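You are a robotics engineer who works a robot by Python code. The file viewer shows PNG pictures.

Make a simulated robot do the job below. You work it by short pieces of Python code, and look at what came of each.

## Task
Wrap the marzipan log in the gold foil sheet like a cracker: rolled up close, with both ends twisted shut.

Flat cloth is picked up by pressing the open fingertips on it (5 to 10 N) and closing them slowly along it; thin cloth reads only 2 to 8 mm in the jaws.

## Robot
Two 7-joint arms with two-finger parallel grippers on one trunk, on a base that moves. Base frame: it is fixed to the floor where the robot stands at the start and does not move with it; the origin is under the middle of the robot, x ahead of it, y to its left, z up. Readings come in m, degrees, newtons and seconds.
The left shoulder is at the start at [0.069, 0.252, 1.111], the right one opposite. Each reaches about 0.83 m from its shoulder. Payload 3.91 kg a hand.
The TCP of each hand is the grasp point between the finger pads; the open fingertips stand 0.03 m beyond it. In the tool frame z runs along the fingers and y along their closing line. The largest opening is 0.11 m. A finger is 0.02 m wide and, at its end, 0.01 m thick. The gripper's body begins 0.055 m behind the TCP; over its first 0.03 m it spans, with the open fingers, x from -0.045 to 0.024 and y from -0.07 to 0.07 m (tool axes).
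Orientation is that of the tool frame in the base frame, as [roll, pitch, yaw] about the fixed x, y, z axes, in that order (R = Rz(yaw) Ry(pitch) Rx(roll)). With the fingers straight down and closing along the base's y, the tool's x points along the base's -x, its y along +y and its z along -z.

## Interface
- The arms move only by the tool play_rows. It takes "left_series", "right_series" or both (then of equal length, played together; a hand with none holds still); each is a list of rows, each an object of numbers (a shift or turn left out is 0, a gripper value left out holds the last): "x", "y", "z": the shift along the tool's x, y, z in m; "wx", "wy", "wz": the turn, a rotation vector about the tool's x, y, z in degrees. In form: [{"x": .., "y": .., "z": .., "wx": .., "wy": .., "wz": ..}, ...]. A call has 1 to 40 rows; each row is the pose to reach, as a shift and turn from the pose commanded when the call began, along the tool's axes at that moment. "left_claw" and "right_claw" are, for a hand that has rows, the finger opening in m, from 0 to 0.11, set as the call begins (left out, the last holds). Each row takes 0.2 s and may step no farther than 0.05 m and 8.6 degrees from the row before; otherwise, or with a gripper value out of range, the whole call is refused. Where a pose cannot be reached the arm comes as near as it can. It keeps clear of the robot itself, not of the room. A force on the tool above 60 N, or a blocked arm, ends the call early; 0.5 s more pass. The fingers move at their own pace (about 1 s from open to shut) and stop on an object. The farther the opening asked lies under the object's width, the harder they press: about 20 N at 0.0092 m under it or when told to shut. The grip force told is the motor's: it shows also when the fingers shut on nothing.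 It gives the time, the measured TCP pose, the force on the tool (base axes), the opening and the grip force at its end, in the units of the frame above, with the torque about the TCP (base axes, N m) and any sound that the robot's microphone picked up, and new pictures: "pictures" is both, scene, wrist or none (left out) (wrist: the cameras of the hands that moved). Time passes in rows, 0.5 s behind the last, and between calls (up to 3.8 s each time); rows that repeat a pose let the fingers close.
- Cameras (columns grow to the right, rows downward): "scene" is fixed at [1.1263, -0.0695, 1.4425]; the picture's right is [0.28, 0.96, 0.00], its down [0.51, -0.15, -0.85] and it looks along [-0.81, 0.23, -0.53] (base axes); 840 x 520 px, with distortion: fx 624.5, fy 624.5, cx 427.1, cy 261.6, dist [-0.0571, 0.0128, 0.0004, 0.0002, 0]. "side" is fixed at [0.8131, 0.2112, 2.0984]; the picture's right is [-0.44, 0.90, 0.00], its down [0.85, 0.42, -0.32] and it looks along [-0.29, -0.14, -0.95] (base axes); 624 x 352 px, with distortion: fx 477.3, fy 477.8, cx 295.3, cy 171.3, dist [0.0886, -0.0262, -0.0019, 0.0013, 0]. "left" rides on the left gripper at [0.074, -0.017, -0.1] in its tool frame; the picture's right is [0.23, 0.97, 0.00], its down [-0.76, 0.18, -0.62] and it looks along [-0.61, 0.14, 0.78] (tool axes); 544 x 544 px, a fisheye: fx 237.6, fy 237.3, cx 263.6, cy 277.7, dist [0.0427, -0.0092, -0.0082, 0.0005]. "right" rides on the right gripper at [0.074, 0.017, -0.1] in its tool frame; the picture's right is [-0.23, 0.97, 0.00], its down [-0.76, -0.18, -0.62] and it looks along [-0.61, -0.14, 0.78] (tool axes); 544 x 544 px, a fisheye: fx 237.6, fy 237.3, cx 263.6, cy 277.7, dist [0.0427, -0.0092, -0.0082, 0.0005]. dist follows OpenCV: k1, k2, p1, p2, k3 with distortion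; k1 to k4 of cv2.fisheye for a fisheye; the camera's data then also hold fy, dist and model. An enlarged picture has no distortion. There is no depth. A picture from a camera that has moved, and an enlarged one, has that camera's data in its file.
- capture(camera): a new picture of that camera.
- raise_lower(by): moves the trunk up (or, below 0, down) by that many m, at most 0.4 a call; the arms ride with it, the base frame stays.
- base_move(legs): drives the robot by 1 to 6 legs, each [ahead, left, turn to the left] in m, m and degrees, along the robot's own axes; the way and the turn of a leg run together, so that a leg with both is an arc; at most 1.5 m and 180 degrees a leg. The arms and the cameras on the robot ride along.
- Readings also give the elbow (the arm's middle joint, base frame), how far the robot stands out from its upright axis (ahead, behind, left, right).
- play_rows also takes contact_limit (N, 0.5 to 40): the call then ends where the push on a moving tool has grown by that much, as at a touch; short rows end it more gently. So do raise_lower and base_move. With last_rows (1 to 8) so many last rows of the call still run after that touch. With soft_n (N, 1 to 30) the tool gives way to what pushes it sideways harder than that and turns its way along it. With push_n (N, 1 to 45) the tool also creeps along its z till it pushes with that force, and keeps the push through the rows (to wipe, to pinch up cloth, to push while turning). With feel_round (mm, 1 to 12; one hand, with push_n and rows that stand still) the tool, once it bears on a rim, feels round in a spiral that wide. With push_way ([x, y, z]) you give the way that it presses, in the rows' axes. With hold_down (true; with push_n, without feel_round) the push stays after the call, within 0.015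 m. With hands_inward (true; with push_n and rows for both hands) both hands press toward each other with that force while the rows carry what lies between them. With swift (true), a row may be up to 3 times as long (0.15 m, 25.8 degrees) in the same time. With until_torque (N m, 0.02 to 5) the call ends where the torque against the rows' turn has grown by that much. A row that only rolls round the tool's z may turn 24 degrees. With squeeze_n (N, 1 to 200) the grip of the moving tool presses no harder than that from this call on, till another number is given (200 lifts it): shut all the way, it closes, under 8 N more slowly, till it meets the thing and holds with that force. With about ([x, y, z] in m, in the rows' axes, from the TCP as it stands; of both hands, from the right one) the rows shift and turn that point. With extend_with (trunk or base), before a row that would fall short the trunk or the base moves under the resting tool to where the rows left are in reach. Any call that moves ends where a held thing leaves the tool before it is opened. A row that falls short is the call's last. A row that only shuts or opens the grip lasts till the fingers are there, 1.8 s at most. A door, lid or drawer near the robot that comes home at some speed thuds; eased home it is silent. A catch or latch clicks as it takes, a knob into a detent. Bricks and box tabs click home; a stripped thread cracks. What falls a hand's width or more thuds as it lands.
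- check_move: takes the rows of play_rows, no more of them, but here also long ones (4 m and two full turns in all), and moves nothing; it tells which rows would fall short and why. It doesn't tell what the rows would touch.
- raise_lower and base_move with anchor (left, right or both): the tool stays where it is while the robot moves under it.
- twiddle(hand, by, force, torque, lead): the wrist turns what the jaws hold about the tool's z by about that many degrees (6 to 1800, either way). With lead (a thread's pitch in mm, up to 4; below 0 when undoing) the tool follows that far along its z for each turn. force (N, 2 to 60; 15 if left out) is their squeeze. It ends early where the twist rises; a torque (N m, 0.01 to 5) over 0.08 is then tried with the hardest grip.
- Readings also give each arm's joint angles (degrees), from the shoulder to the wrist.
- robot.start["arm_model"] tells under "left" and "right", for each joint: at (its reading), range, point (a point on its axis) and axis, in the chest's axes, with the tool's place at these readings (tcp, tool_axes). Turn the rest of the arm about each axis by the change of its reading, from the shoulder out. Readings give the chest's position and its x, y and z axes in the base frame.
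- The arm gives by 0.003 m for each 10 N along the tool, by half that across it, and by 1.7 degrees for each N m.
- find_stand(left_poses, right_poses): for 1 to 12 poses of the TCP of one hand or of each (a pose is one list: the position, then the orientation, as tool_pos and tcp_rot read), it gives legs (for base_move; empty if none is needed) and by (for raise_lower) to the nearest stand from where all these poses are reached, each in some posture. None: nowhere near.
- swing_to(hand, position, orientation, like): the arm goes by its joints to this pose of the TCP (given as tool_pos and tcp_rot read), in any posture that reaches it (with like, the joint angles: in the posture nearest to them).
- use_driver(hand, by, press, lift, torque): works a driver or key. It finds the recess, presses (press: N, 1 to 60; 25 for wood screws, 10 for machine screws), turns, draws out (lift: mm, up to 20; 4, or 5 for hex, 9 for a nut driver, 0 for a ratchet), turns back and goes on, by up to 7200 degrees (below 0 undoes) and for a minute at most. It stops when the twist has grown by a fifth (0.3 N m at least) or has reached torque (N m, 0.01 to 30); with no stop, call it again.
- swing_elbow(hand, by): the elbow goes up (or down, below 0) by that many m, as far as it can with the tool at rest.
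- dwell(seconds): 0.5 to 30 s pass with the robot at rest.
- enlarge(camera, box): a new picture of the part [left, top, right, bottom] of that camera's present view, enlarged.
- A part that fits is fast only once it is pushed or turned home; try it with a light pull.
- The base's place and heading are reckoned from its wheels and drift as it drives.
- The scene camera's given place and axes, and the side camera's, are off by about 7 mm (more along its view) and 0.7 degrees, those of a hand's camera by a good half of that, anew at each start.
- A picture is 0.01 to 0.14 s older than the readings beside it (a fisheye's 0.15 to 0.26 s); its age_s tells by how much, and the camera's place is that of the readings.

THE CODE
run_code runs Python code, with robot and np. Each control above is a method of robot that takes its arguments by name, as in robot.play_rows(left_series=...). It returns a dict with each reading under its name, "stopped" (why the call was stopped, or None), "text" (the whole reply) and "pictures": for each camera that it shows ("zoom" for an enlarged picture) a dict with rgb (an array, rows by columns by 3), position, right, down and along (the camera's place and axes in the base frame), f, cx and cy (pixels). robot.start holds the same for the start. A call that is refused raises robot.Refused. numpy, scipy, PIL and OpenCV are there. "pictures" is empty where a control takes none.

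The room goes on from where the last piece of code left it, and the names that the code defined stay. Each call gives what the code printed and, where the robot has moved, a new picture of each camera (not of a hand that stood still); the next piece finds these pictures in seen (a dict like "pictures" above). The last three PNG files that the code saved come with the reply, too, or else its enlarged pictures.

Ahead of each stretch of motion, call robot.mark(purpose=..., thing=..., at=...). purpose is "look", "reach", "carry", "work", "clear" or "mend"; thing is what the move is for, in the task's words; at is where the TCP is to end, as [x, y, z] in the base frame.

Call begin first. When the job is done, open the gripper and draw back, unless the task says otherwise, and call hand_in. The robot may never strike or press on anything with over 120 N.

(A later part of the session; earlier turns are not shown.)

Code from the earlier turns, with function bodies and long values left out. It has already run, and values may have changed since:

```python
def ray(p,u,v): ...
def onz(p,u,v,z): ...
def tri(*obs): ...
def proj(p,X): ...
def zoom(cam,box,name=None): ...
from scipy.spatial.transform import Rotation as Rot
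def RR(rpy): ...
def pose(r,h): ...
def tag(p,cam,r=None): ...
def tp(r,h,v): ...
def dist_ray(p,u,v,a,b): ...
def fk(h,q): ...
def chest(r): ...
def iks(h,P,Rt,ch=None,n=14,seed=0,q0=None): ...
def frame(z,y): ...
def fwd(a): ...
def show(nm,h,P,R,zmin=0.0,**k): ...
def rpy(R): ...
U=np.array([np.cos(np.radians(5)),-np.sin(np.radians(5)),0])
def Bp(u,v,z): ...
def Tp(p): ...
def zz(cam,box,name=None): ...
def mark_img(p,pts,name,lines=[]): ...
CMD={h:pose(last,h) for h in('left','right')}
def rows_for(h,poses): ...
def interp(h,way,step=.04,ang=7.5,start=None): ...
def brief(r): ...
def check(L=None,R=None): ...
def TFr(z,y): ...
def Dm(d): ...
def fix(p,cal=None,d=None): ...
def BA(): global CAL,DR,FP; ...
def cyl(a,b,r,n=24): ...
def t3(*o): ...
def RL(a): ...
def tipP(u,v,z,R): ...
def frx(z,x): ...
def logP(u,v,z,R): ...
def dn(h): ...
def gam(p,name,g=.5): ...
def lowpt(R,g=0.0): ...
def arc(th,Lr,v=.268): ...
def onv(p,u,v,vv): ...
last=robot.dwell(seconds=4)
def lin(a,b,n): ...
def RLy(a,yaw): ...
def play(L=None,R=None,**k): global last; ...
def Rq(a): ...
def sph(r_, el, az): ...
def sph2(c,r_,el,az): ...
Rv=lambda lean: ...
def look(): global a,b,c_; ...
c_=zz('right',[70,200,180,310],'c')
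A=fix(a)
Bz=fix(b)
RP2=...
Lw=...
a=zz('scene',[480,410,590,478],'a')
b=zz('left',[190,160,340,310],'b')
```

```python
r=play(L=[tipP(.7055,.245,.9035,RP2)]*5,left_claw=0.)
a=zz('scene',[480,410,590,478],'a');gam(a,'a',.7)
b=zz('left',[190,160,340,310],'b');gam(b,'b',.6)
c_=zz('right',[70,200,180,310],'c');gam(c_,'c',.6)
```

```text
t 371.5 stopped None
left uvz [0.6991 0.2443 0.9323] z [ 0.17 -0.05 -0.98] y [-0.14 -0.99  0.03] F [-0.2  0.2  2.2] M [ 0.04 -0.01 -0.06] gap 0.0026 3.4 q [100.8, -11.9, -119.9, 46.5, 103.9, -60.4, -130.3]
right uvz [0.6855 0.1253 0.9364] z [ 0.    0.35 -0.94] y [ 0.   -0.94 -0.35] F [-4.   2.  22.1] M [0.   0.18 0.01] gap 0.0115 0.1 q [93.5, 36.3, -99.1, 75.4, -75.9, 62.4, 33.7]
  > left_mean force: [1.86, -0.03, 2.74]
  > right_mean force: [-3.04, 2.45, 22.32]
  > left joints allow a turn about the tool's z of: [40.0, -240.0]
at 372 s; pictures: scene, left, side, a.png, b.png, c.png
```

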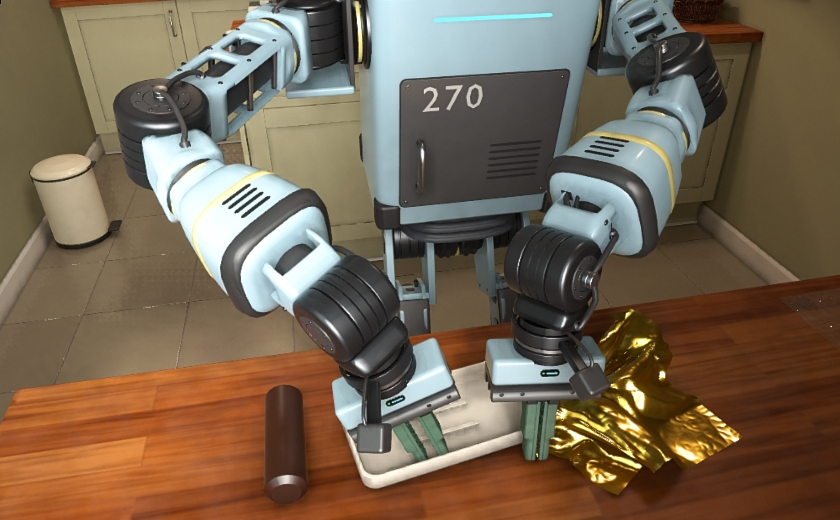

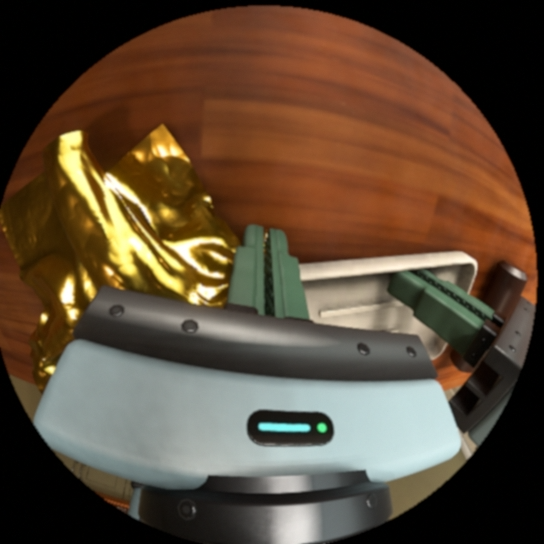

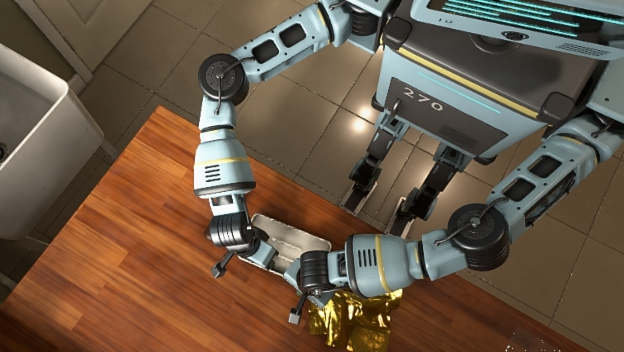

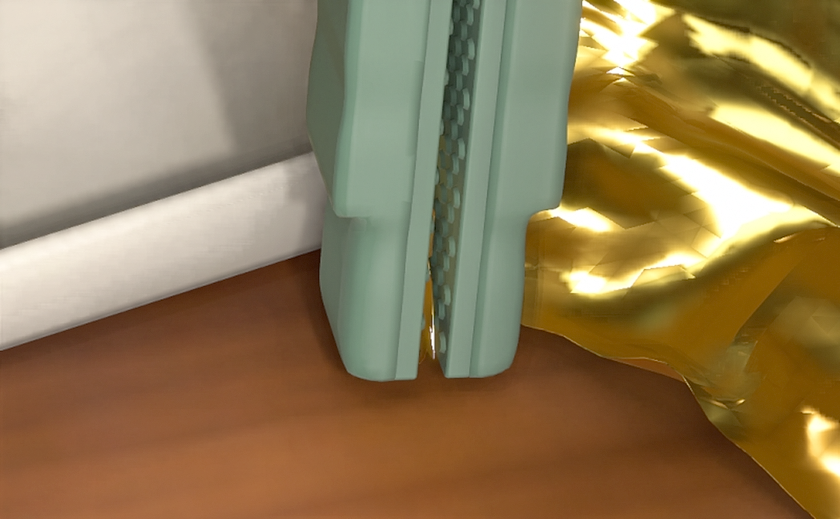

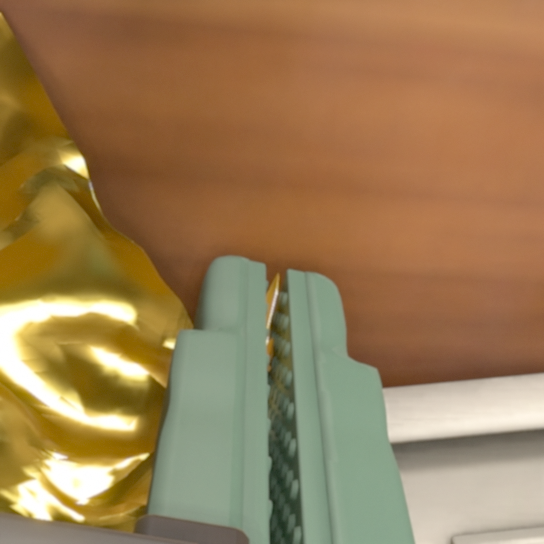

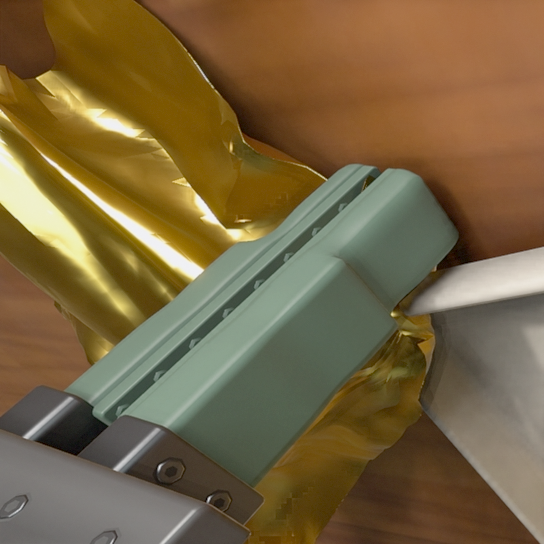

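```python
Lw=[CMD['left']]*2+interp('left',[tipP(.719,.246,.906,RP2)+(.0035,),tipP(.720,.246,.922,RP2)+(.004,)])
robot.mark(purpose='mend',thing='caught corner of the gold foil',at=list(map(float,Lw[-1][0])))
r=play(L=Lw)
def look():
    global a,b,c_
    a=zz('scene',[490,410,600,478],'a');gam(a,'a',.7)
    b=zz('left',[190,200,340,350],'b');gam(b,'b',.6)
    c_=zz('right',[70,200,180,310],'c');gam(c_,'c',.6)
look()
```

```text
t 374.2 stopped None
left uvz [0.7134 0.2458 0.9497] z [ 0.16 -0.05 -0.98] y [-0.14 -0.99  0.03] F [-1.9  0.  -1.8] M [0.03 0.03 0.01] gap 0.0023 2.2 q [100.6, -13.2, -117.5, 40.7, 104.7, -63.5, -134.8]
right uvz [0.686  0.1242 0.937 ] z [ 0.01  0.35 -0.94] y [-0.   -0.94 -0.35] F [-1.7  2.2 20.8] M [-0.01  0.12 -0.13] gap 0.0116 0.1 q [93.5, 36.3, -99.1, 75.5, -76.0, 62.2, 34.1]
  > left joints allow a turn about the tool's z of: [30.0, -240.0]
at 375 s; pictures: scene, left, side, a.png, b.png, c.png
```

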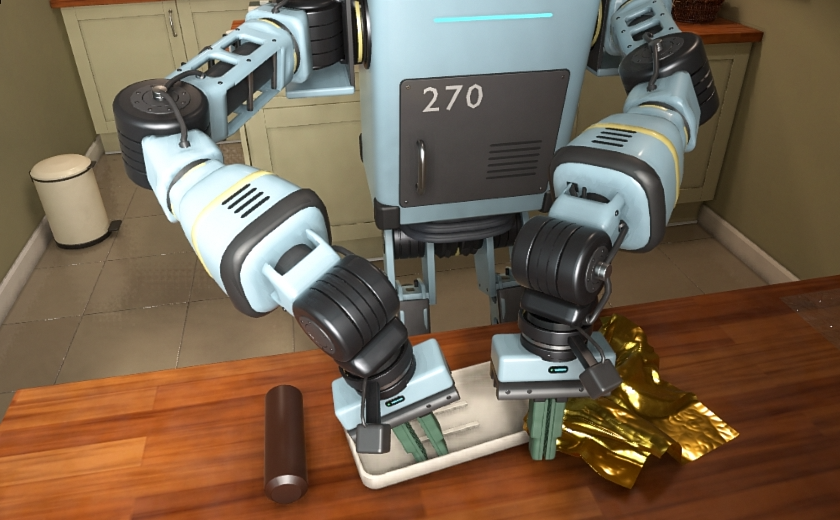

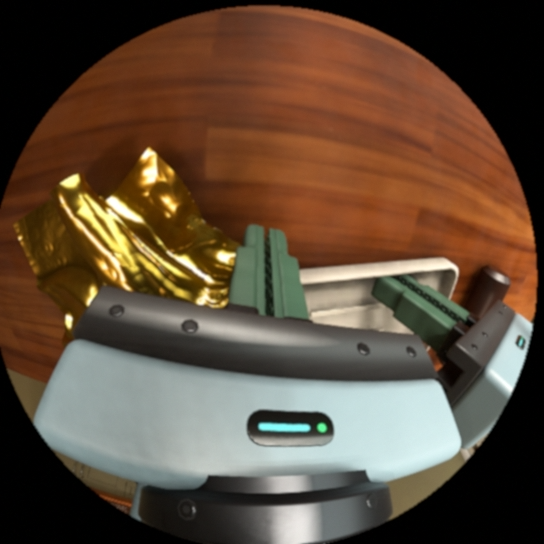

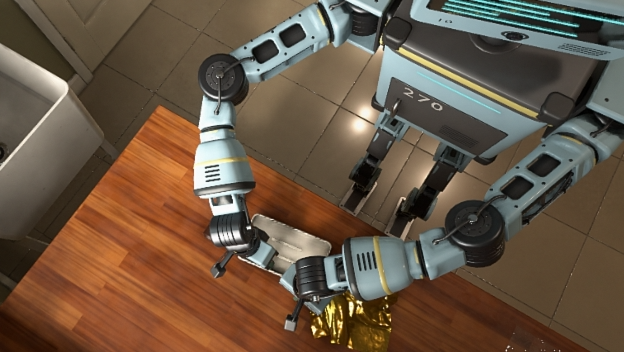

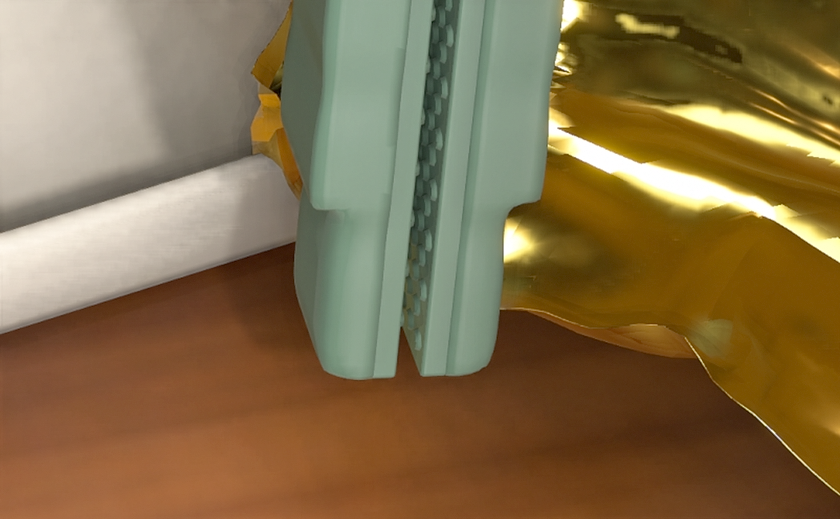

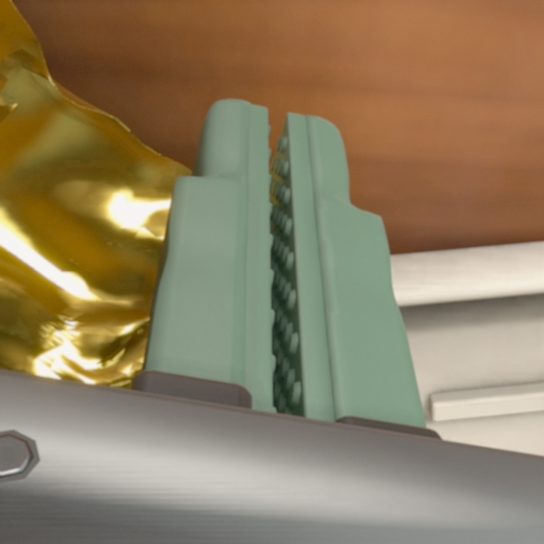

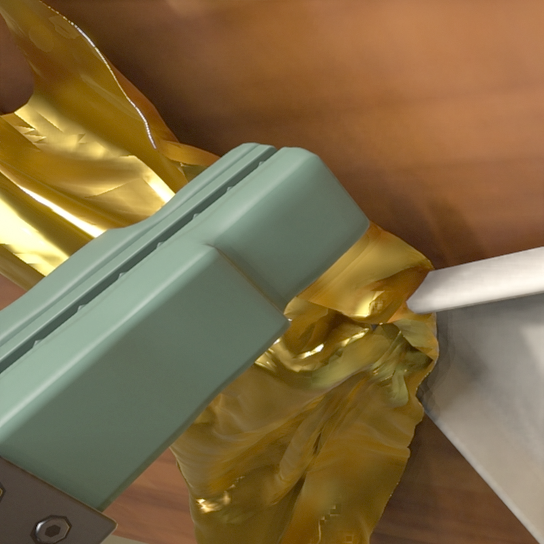

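```python
r=play(L=[CMD['left']]*4,left_claw=0.,squeeze_n=25)
c_=zz('right',[105,235,175,305],'c');gam(c_,'c',.6)
sd=tag(seen['side'],'side');c=np.array(proj(fix(sd),Bp(.69,.245,.915))).ravel()
d_=zz('side',[int(c[0]-36),int(c[1]-20),int(c[0]+36),int(c[1]+20)],'d');gam(d_,'d',.7)
```

```text
t 375.5 stopped None
left uvz [0.7136 0.2461 0.9496] z [ 0.16 -0.05 -0.98] y [-0.14 -0.99  0.03] F [-2.1  0.  -1.9] M [-0.01  0.05 -0.02] gap 0.0023 2.3 q [100.6, -13.2, -117.5, 40.6, 104.7, -63.5, -134.8]
right uvz [0.686  0.1242 0.937 ] z [ 0.01  0.35 -0.94] y [-0.   -0.94 -0.35] F [-1.7  2.3 21.1] M [-0.03  0.15 -0.13] gap 0.0116 0.0 q [93.5, 36.3, -99.1, 75.4, -76.0, 62.2, 34.0]
  > left_mean force: [-1.69, 0.37, -1.9]
  > right_mean force: [-1.74, 2.39, 21.39]
  > left joints allow a turn about the tool's z of: [30.0, -240.0]
at 376 s; pictures: scene, side, c.png, d.png
```

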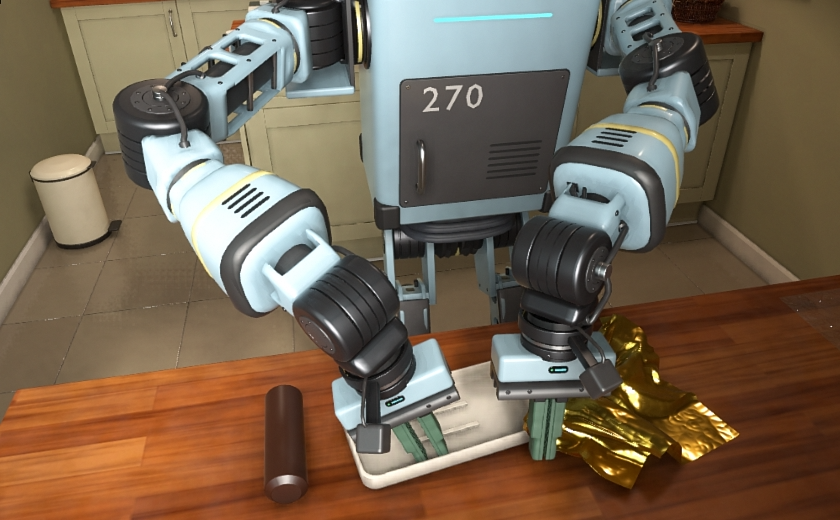

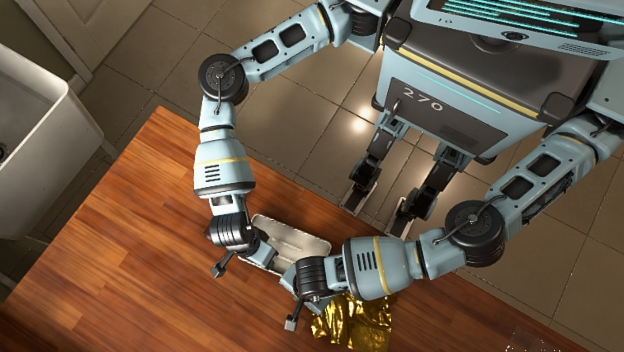

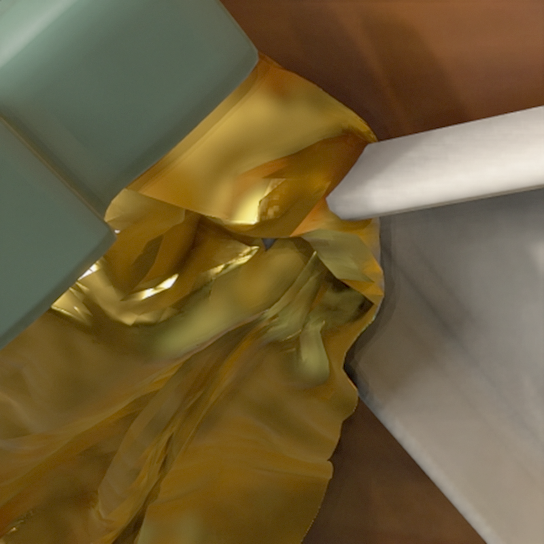

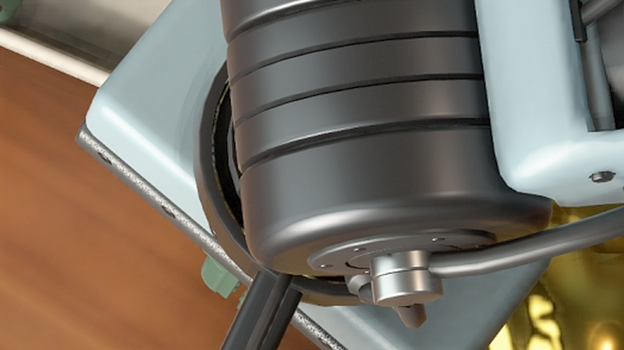

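```python
print([l for l in last['text'].split('\n') if 'grip' in l or 'squeez' in l])
r=play(L=[CMD['left']]*3,left_claw=0.,squeeze_n=200)
print([l for l in last['text'].split('\n') if 'grip' in l or 'squeez' in l])
```

```text
['left_gripper_force: 2.3', 'right_gripper_force: 0.0']
t 376.2 stopped None
left uvz [0.7136 0.2461 0.9495] z [ 0.16 -0.05 -0.98] y [-0.14 -0.99  0.03] F [-0.9  0.3 -0.9] M [ 0.04  0.03 -0.02] gap 0.0023 2.7 q [100.6, -13.2, -117.5, 40.6, 104.7, -63.5, -134.8]
right uvz [0.686  0.1242 0.937 ] z [ 0.01  0.35 -0.94] y [-0.   -0.94 -0.35] F [-1.5  1.8 21.4] M [-0.02  0.1  -0.11] gap 0.0116 0.0 q [93.5, 36.3, -99.1, 75.4, -76.0, 62.2, 34.0]
  > left_mean force: [-1.83, 0.1, -1.87]
  > right_mean force: [-1.52, 2.15, 21.61]
  > left joints allow a turn about the tool's z of: [30.0, -240.0]
['left_gripper_force: 2.7', 'right_gripper_force: 0.0']
at 376 s; pictures: scene, side
```

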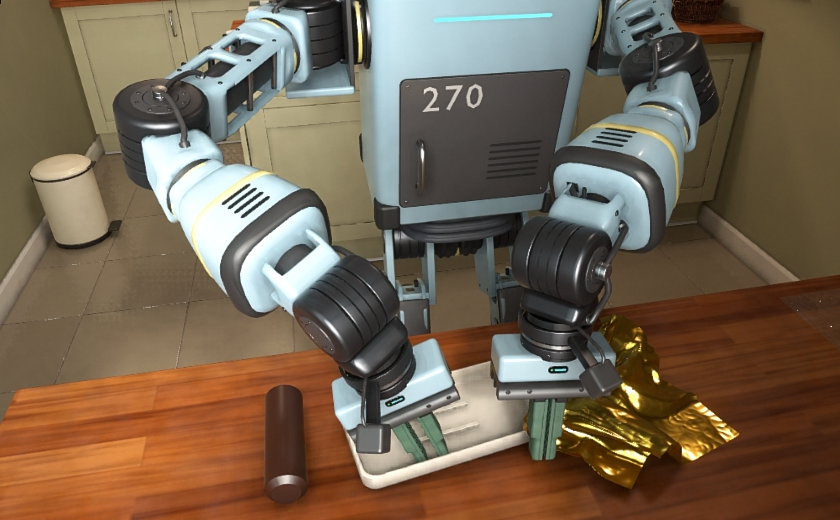

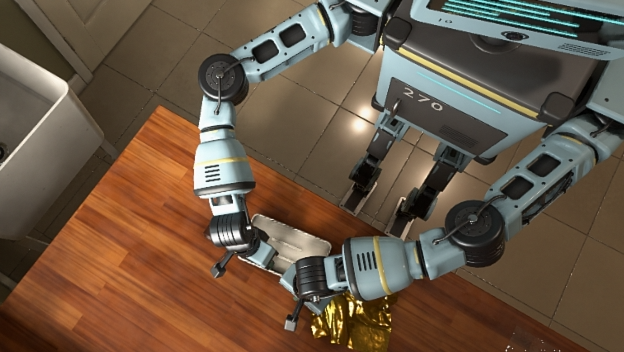

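```python
r=play(L=[tipP(.716,.246,.920,RP2),tipP(.712,.246,.918,RP2)],left_claw=.012)
r=play(L=[tipP(.711,.246,.918,RP2)]*4,left_claw=0.)
look()
```

```text
t 377.1 stopped None
left uvz [0.7061 0.2461 0.9454] z [ 0.17 -0.06 -0.98] y [-0.14 -0.99  0.03] F [ 0.4 -0.3  0.1] M [ 0.   -0.04  0.01] gap 0.0121 0.1 q [101.2, -11.9, -117.9, 44.7, 103.7, -62.3, -132.1]
right uvz [0.686  0.1242 0.937 ] z [ 0.01  0.35 -0.94] y [-0.   -0.94 -0.35] F [-1.5  1.4 22.4] M [-0.05  0.12 -0.13] gap 0.0115 0.0 q [93.5, 36.3, -99.1, 75.4, -76.0, 62.2, 34.0]
  > left joints allow a turn about the tool's z of: [40.0, -240.0]
t 379.1 stopped None
left uvz [0.7048 0.2449 0.945 ] z [ 0.17 -0.05 -0.98] y [-0.14 -0.99  0.03] F [ 0.5  0.5 -0.5] M [-0.01 -0.03  0.01] gap 0.0021 20.0 q [102.5, -11.8, -120.1, 46.2, 105.6, -61.1, -131.4]
right uvz [0.6861 0.1242 0.937 ] z [ 0.01  0.35 -0.94] y [-0.   -0.94 -0.35] F [-1.1  2.2 22.4] M [-0.01  0.16 -0.06] gap 0.0116 0.0 q [93.7, 36.4, -99.1, 75.6, -76.1, 62.3, 34.1]
  > left_mean force: [0.24, 0.16, 0.28]
  > right_mean force: [-1.91, 1.96, 21.86]
  > left joints allow a turn about the tool's z of: [40.0, -240.0]
at 379 s; pictures: scene, left, side, a.png, b.png, c.png
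```

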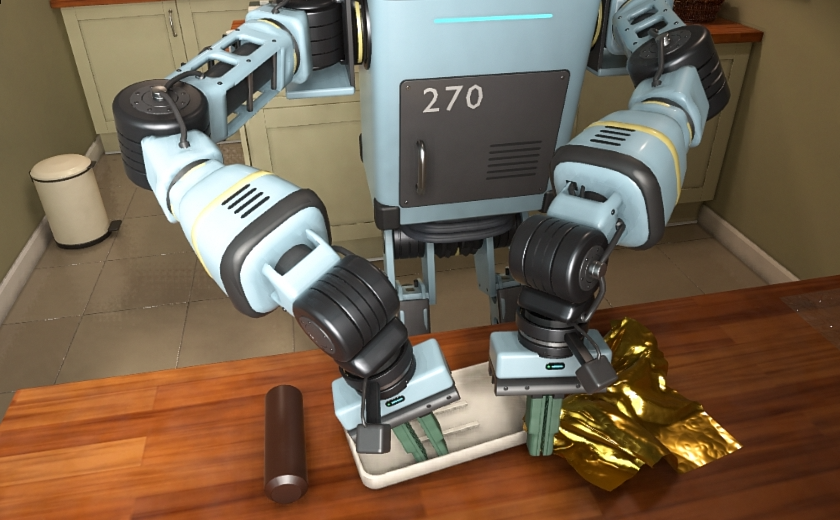

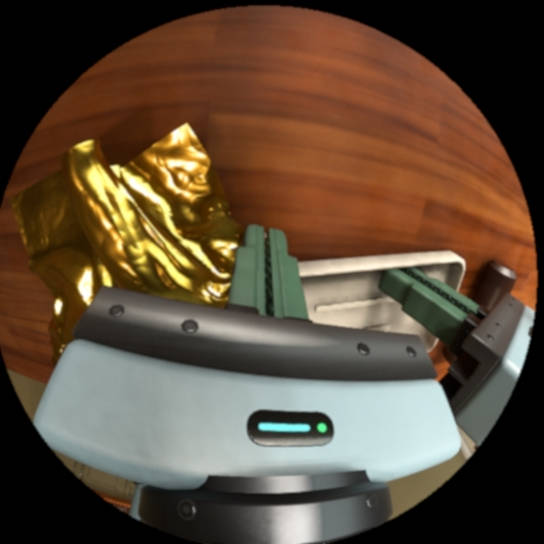

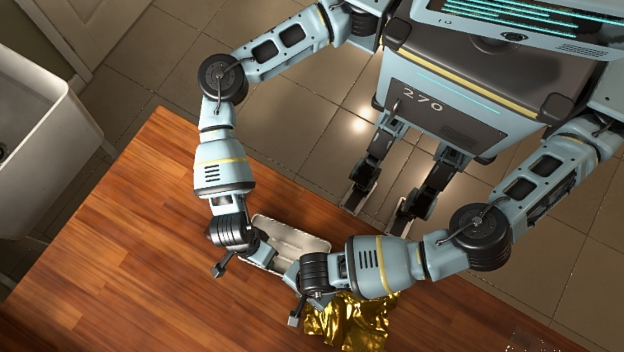

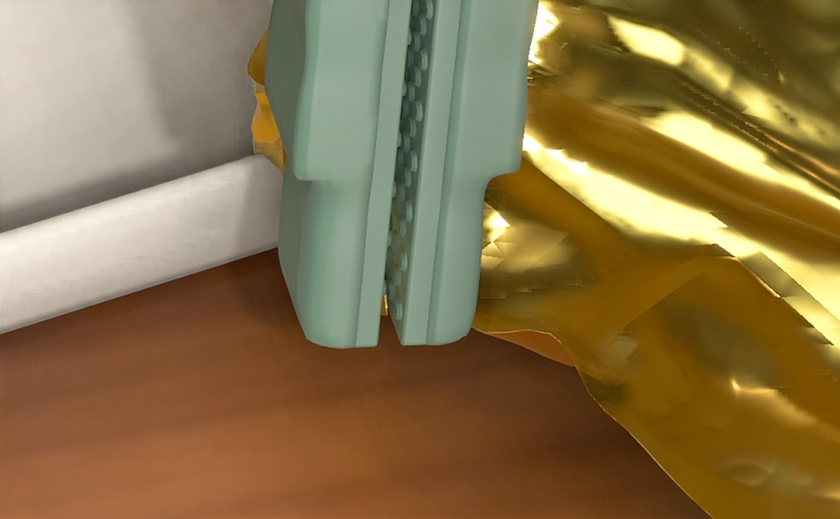

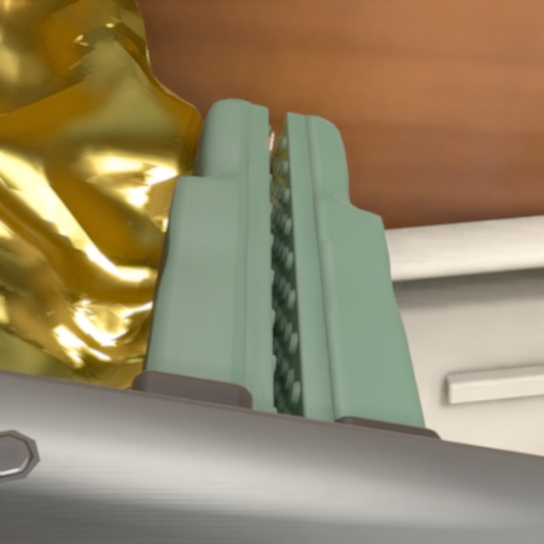

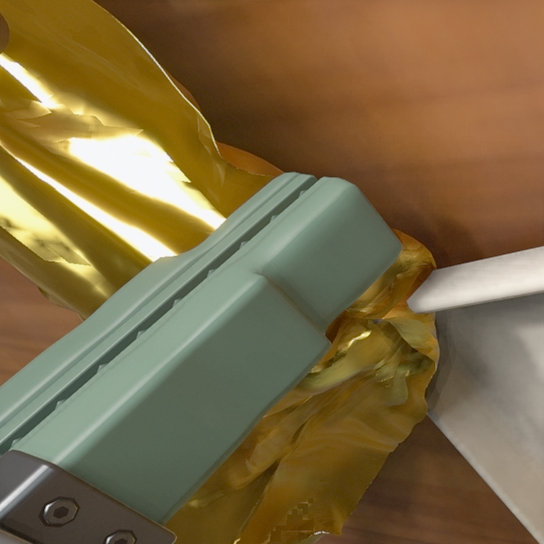

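```python
Lw=interp('left',[tipP(.718,.247,.934,RP2)+(.005,),tipP(.716,.268,.935,RP2)+(.005,)])
robot.mark(purpose='mend',thing='caught corner of the gold foil',at=list(map(float,Lw[-1][0])))
r=play(L=Lw)
look()
```

```text
t 381.5 stopped None
left uvz [0.7063 0.2645 0.9615] z [ 0.16 -0.06 -0.98] y [-0.14 -0.99  0.04] F [-3.  -7.  -9.4] M [-0.22  0.08  0.03] gap 0.002 19.5 q [104.9, -7.4, -118.5, 52.0, 104.9, -61.4, -130.5]
right uvz [0.6899 0.1249 0.9408] z [ 0.02  0.35 -0.94] y [-0.   -0.94 -0.35] F [ 3.3  1.6 25.7] M [-0.08  0.08 -0.17] gap 0.0117 0.0 q [93.9, 36.4, -98.9, 75.5, -76.1, 62.2, 34.2]
  > left joints allow a turn about the tool's z of: [40.0, -310.0]
at 382 s; pictures: scene, right, left, side, a.png, b.png, c.png
```

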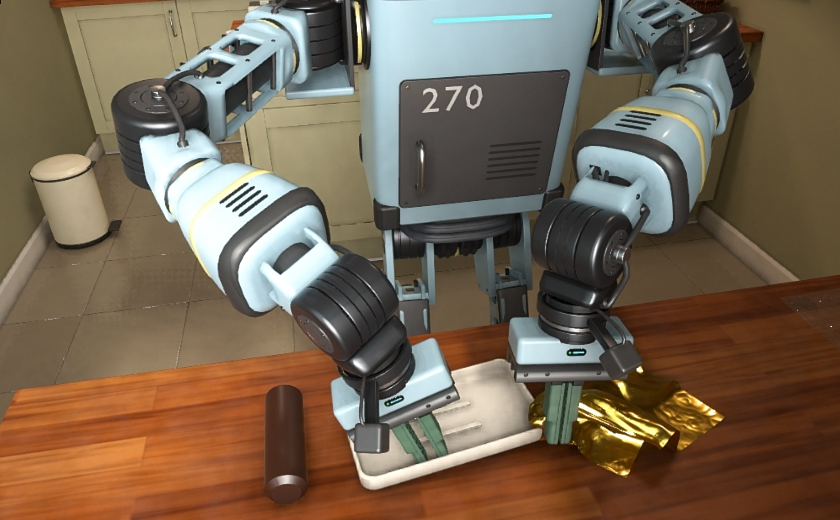

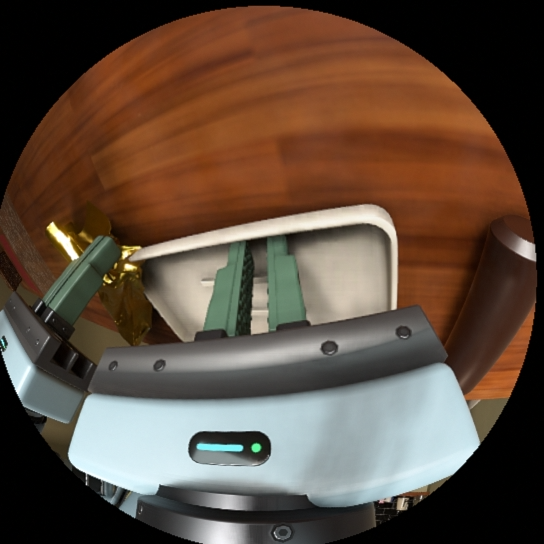

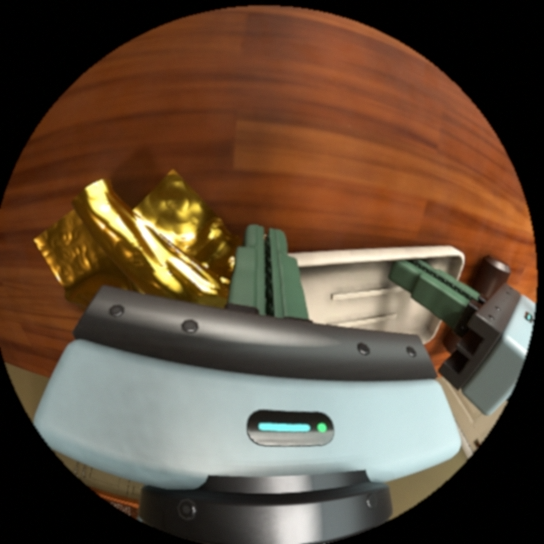

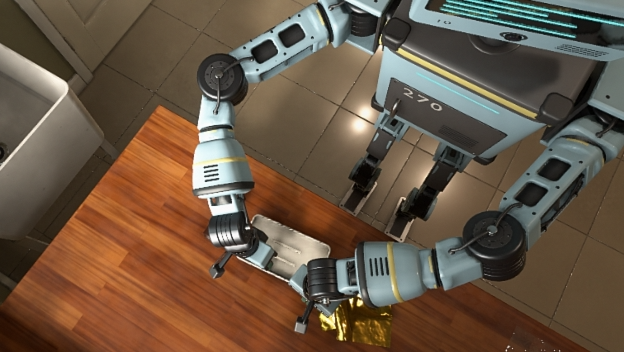

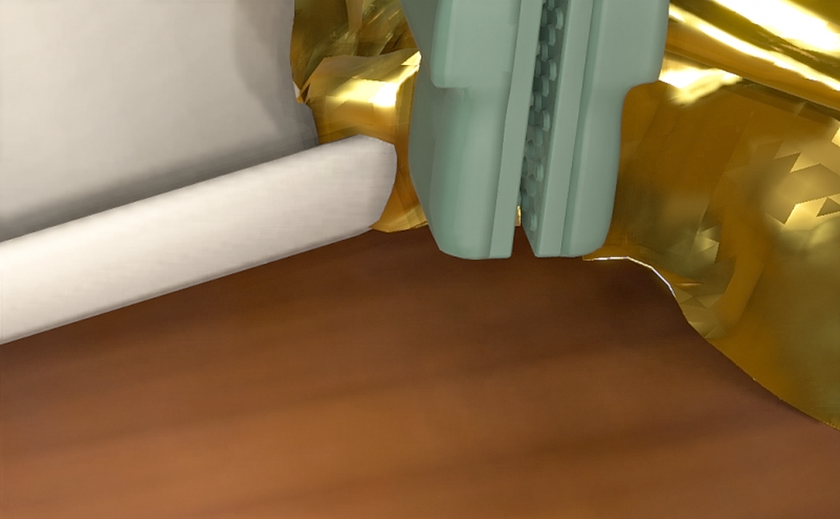

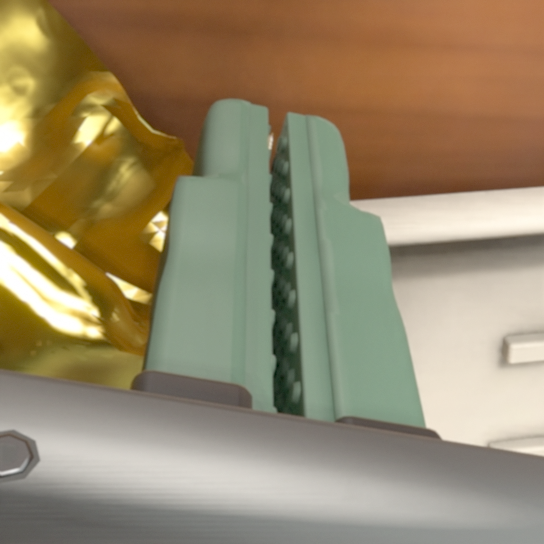

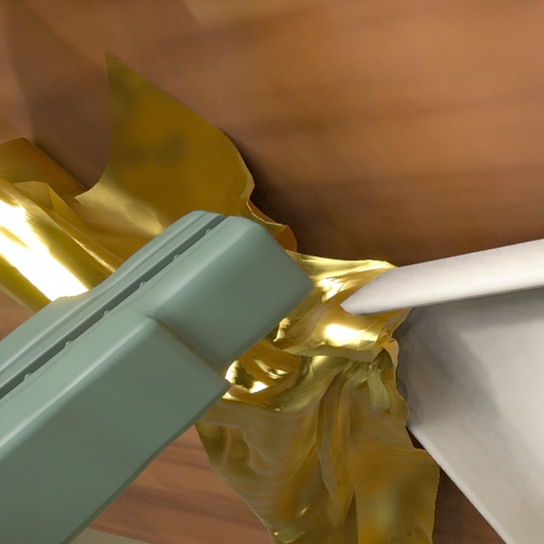

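```python
a=zz('scene',[515,408,571,443],'a');gam(a,'a',.6)
c_=zz('right',[112,238,162,288],'c');gam(c_,'c',.6)
```

```text
at 382 s; pictures: a.png, c.png
```

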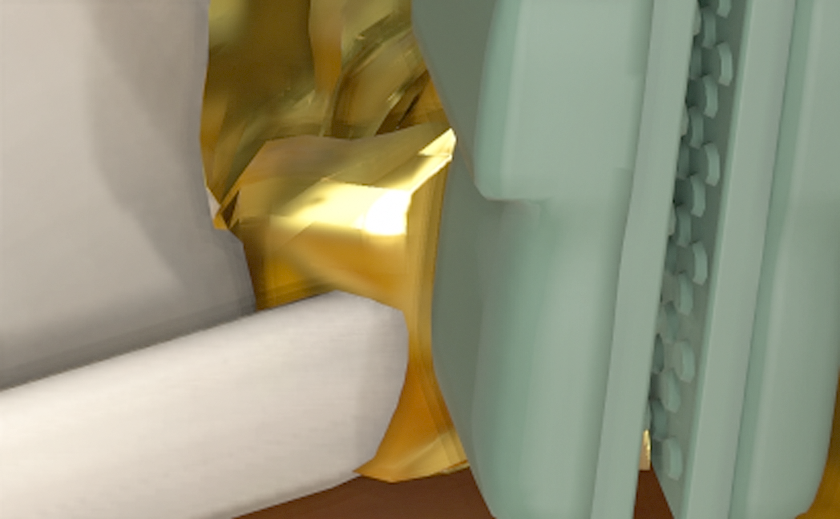

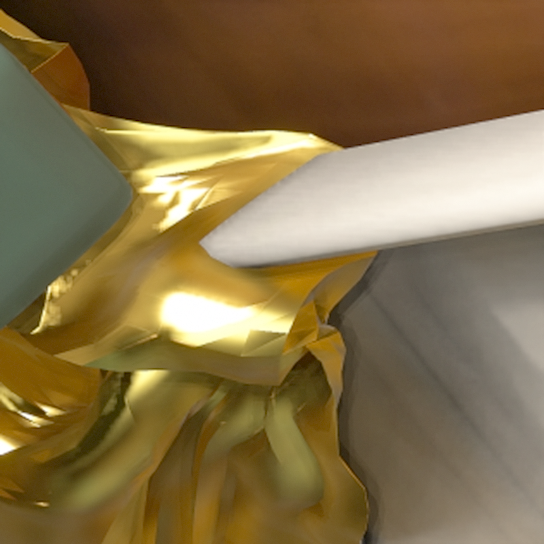

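```python
print(t3((a,358,470),(c_,330,143)), Tp(tp(last,'left',[0,0,.03])))
Lw=interp('left',[tipP(.718,.263,.918,RP2)+(.006,),tipP(.724,.258,.9065,RP2)+(.006,),tipP(.740,.262,.9065,RP2)+(.004,)])
robot.mark(purpose='mend',thing='caught corner of the gold foil',at=list(map(float,Lw[-1][0])))
r=play(L=Lw)
look()
```

```text
(array([0.6967, 0.2482, 0.9152]), [0.0004, 0.0004]) [0.7112 0.2625 0.932 ]
t 384.4 stopped None
left uvz [0.7309 0.262  0.9381] z [ 0.17 -0.06 -0.98] y [-0.14 -0.99  0.04] F [-4.3 -2.1  2.5] M [-0.03  0.13  0.  ] gap 0.0019 20.1 q [98.0, -13.1, -116.6, 34.9, 104.6, -63.5, -140.1]
right uvz [0.6879 0.1235 0.9374] z [ 0.01  0.35 -0.94] y [ 0.   -0.94 -0.35] F [ 1.7  1.8 21. ] M [-0.05  0.04 -0.08] gap 0.0117 0.0 q [93.7, 36.4, -99.0, 75.5, -76.2, 62.1, 34.0]
  > left joints allow a turn about the tool's z of: [30.0, -310.0]
at 384 s; pictures: scene, left, side, a.png, b.png, c.png
```

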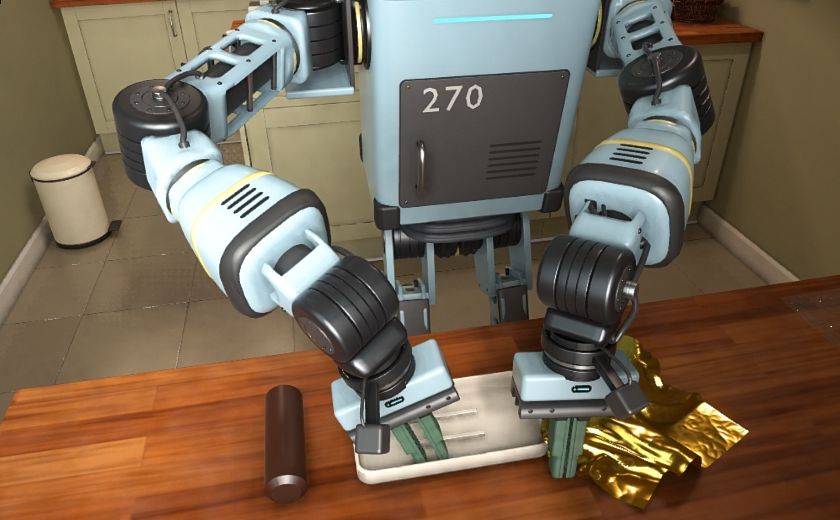

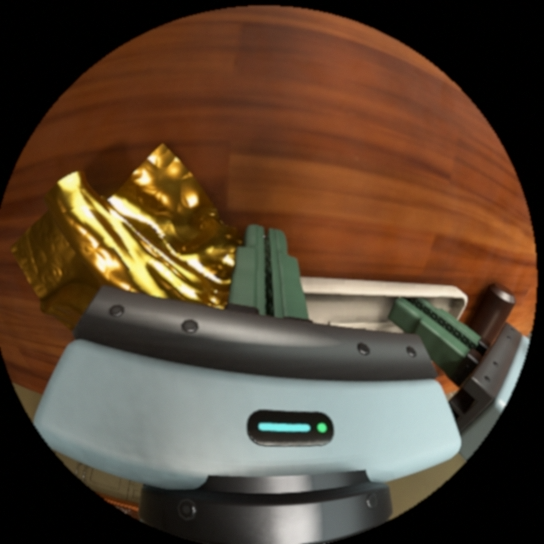

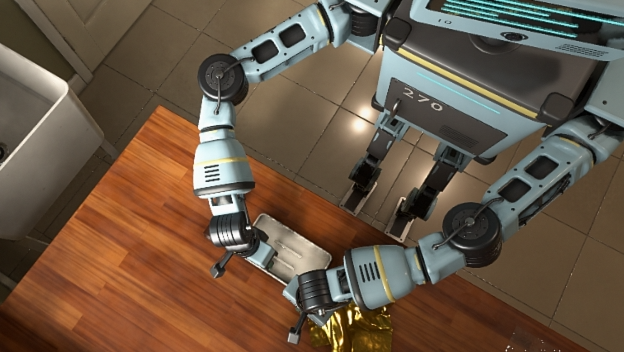

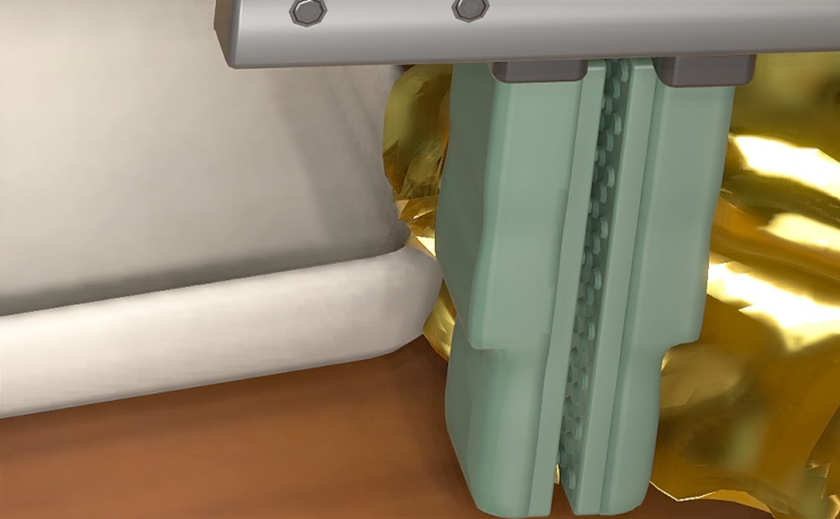

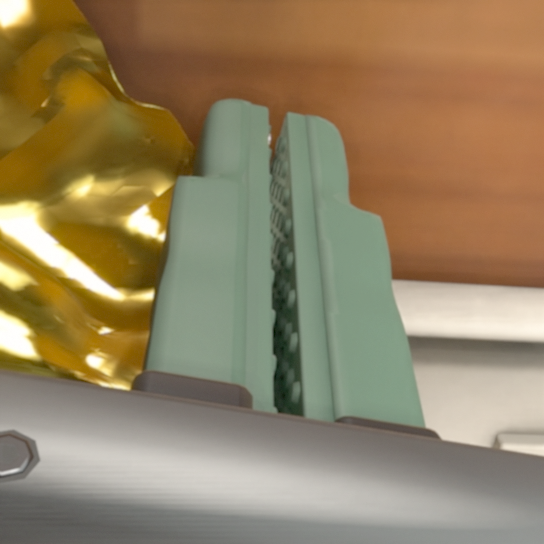

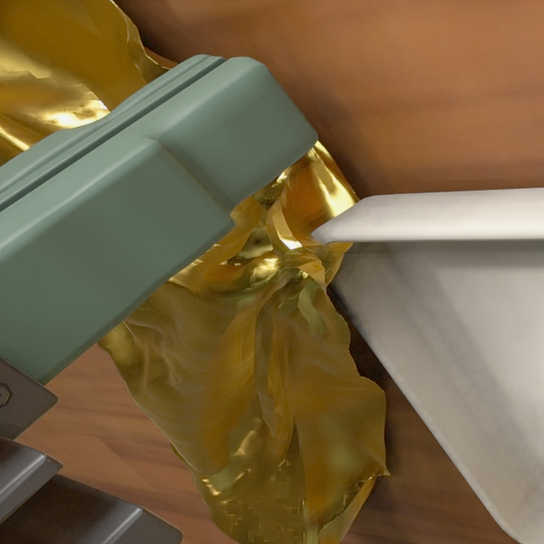

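```python
a=zz('scene',[518,428,574,463],'a');gam(a,'a',.6)
c_=zz('right',[110,225,160,275],'c');gam(c_,'c',.6)
```

```text
at 384 s; pictures: a.png, c.png
```

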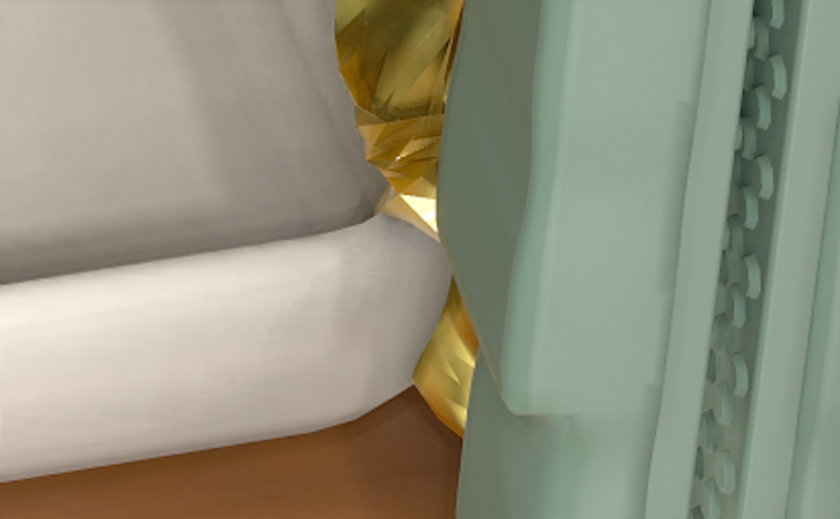

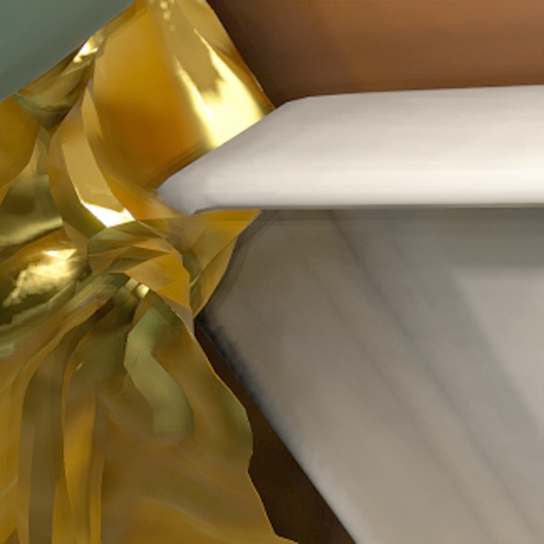

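```python
A=fix(a);C=fix(c_)
def plane(p,q1,q2):
    o,d1=ray(p,*q1);_,d2=ray(p,*q2);n=np.cross(d1,d2);return o,n/np.linalg.norm(n)
o,n=plane(A,(465,438),(413,380))
for q in[(210,0),(275,105),(298,148)]:
    o2,d=ray(C,*q);print(q,Tp(o2+d*((o-o2)@n)/(d@n)))
print('far rim inner',Tp(onz(C,540,203,.92)),Tp(onz(C,260,207,.92)))
print('left rim outer',Tp(onz(C,350,540,.918)),Tp(onz(C,215,340,.918)))
print('far foot',Tp(onz(A,3,482,.9005)),Tp(onz(A,310,432,.9005)),Tp(onz(A,413,383,.9005)))
print('far rim (scene)',Tp(onz(A,3,284,.92)),Tp(onz(A,300,238,.92)),Tp(onz(A,385,212,.92)))
for z in(.900,.904,.908): print(z,Tp(onz(C,298,148,z)))
```

```text
(210, 0) [0.7209 0.2562 0.9058]
(275, 105) [0.7113 0.2509 0.9095]
(298, 148) [0.7076 0.2485 0.9115]
far rim inner [0.7057 0.2092 0.92  ] [0.7061 0.2458 0.92  ]
left rim outer [0.6609 0.2731 0.918 ] [0.689  0.2707 0.918 ]
far foot [0.7067 0.2216 0.9005] [0.7073 0.2454 0.9005] [0.7047 0.2545 0.9005]
far rim (scene) [0.7047 0.2208 0.92  ] [0.7054 0.2434 0.92  ] [0.7045 0.2504 0.92  ]
0.9 [0.7017 0.2666 0.9   ]
0.904 [0.7038 0.2604 0.904 ]
0.908 [0.7058 0.2541 0.908 ]
at 384 s; pictures: none, as the robot has not moved
```

```python
Lw=interp('left',[tipP(.730,.260,.920,RP2)+(.008,),tipP(.717,.257,.928,RP2)+(.008,),tipP(.706,.254,.930,RP2)+(.006,),tipP(.703,.252,.945,RP2)+(.004,)])
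robot.mark(purpose='mend',thing='caught corner of the gold foil',at=list(map(float,Lw[-1][0])))
r=play(L=Lw)
a=zz('scene',[500,410,590,466],'a');gam(a,'a',.6)
c_=zz('right',[100,215,180,295],'c');gam(c_,'c',.6)
```

```text
t 387.0 stopped None
left uvz [0.6954 0.253  0.9732] z [ 0.17 -0.06 -0.98] y [-0.14 -0.99  0.03] F [-0.3 -0.2  0. ] M [-0.01 -0.02  0.  ] gap 0.0019 19.6 q [106.5, -8.5, -119.2, 54.0, 105.5, -61.5, -127.8]
right uvz [0.6861 0.1236 0.9376] z [ 0.01  0.34 -0.94] y [ 0.01 -0.94 -0.34] F [-2.1 -0.8 23.3] M [-0.15  0.14  0.08] gap 0.0121 0.0 q [93.4, 36.2, -99.1, 75.1, -76.0, 62.4, 33.5]
  > left joints allow a turn about the tool's z of: [40.0, -240.0]
at 387 s; pictures: scene, left, side, a.png, c.png
```

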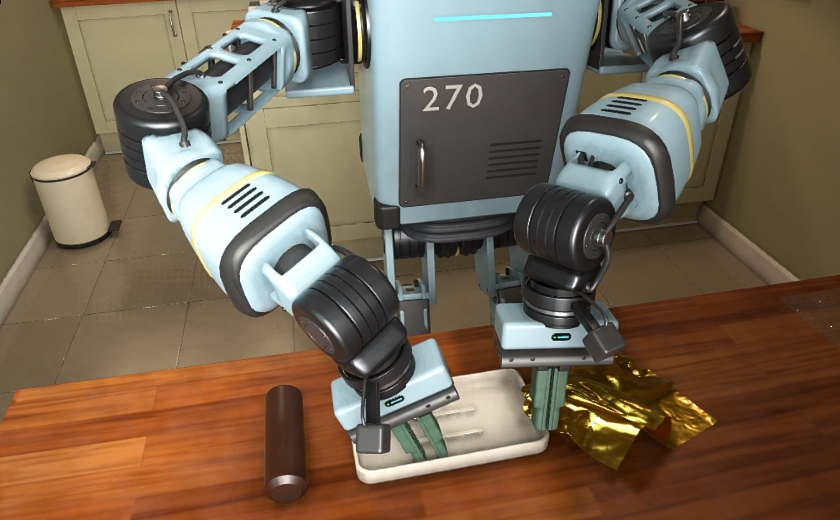

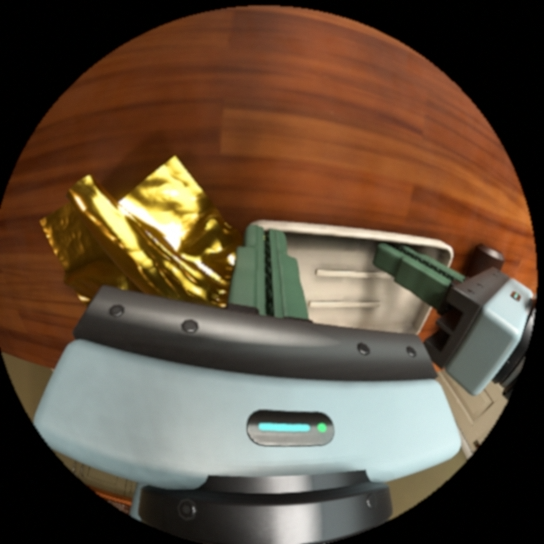

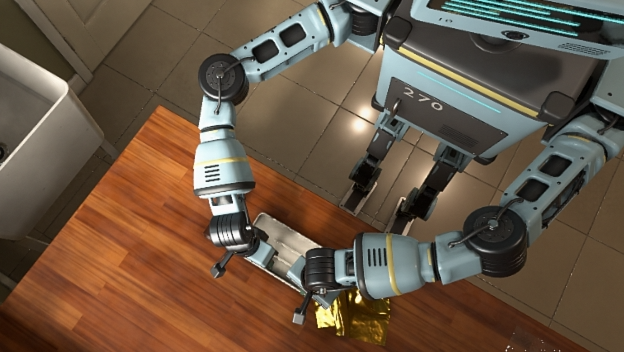

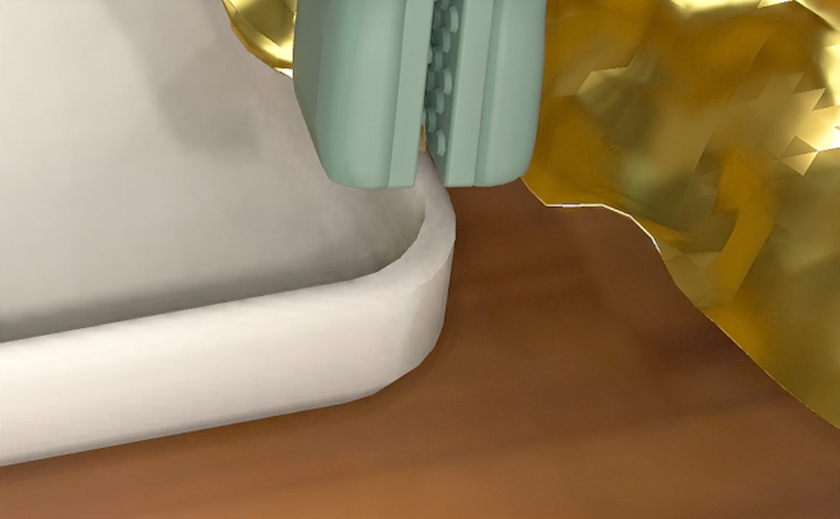

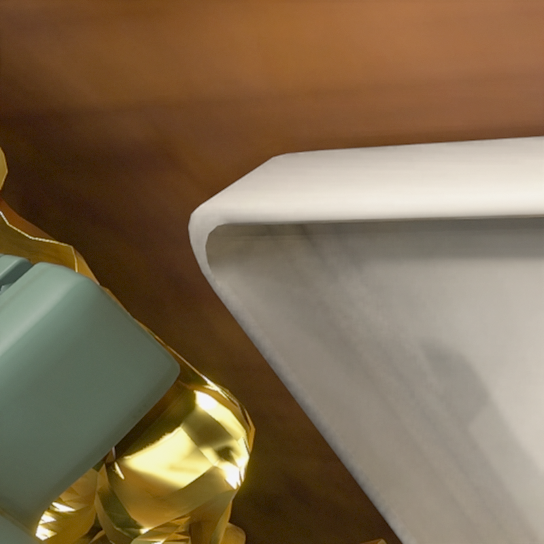

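```python
sc=tag(seen['scene'],'scene');lf=tag(seen['left'],'left');sd=tag(seen['side'],'side')
print('FL',t3((sc,617,468),(lf,176,157)))
print('NL',t3((sc,715,422),(lf,39,222)))
print('ridge end',t3((sc,690,440),(lf,86,177)))
a=zz('scene',[510,330,730,480],'a');gam(a,'a',.7)
b=zz('left',[20,130,270,380],'b');gam(b,'b',.7)
S=fix(sc)
print('tray corners',[np.round(Tp(onz(S,x,y,.92)),3) for x,y in[(358,468),(549,436),(517,369)]])
```

```text
FL (array([0.7475, 0.3143, 0.9117]), [0.0016, 0.0016])
NL (array([0.7   , 0.4694, 0.8947]), [0.0019, 0.0019])
ridge end (array([0.7369, 0.3991, 0.9133]), [0.0091, 0.0091])
tray corners [array([0.695, 0.052, 0.92 ]), array([0.697, 0.259, 0.92 ]), array([0.589, 0.26 , 0.92 ])]
at 387 s; pictures: a.png, b.png
```

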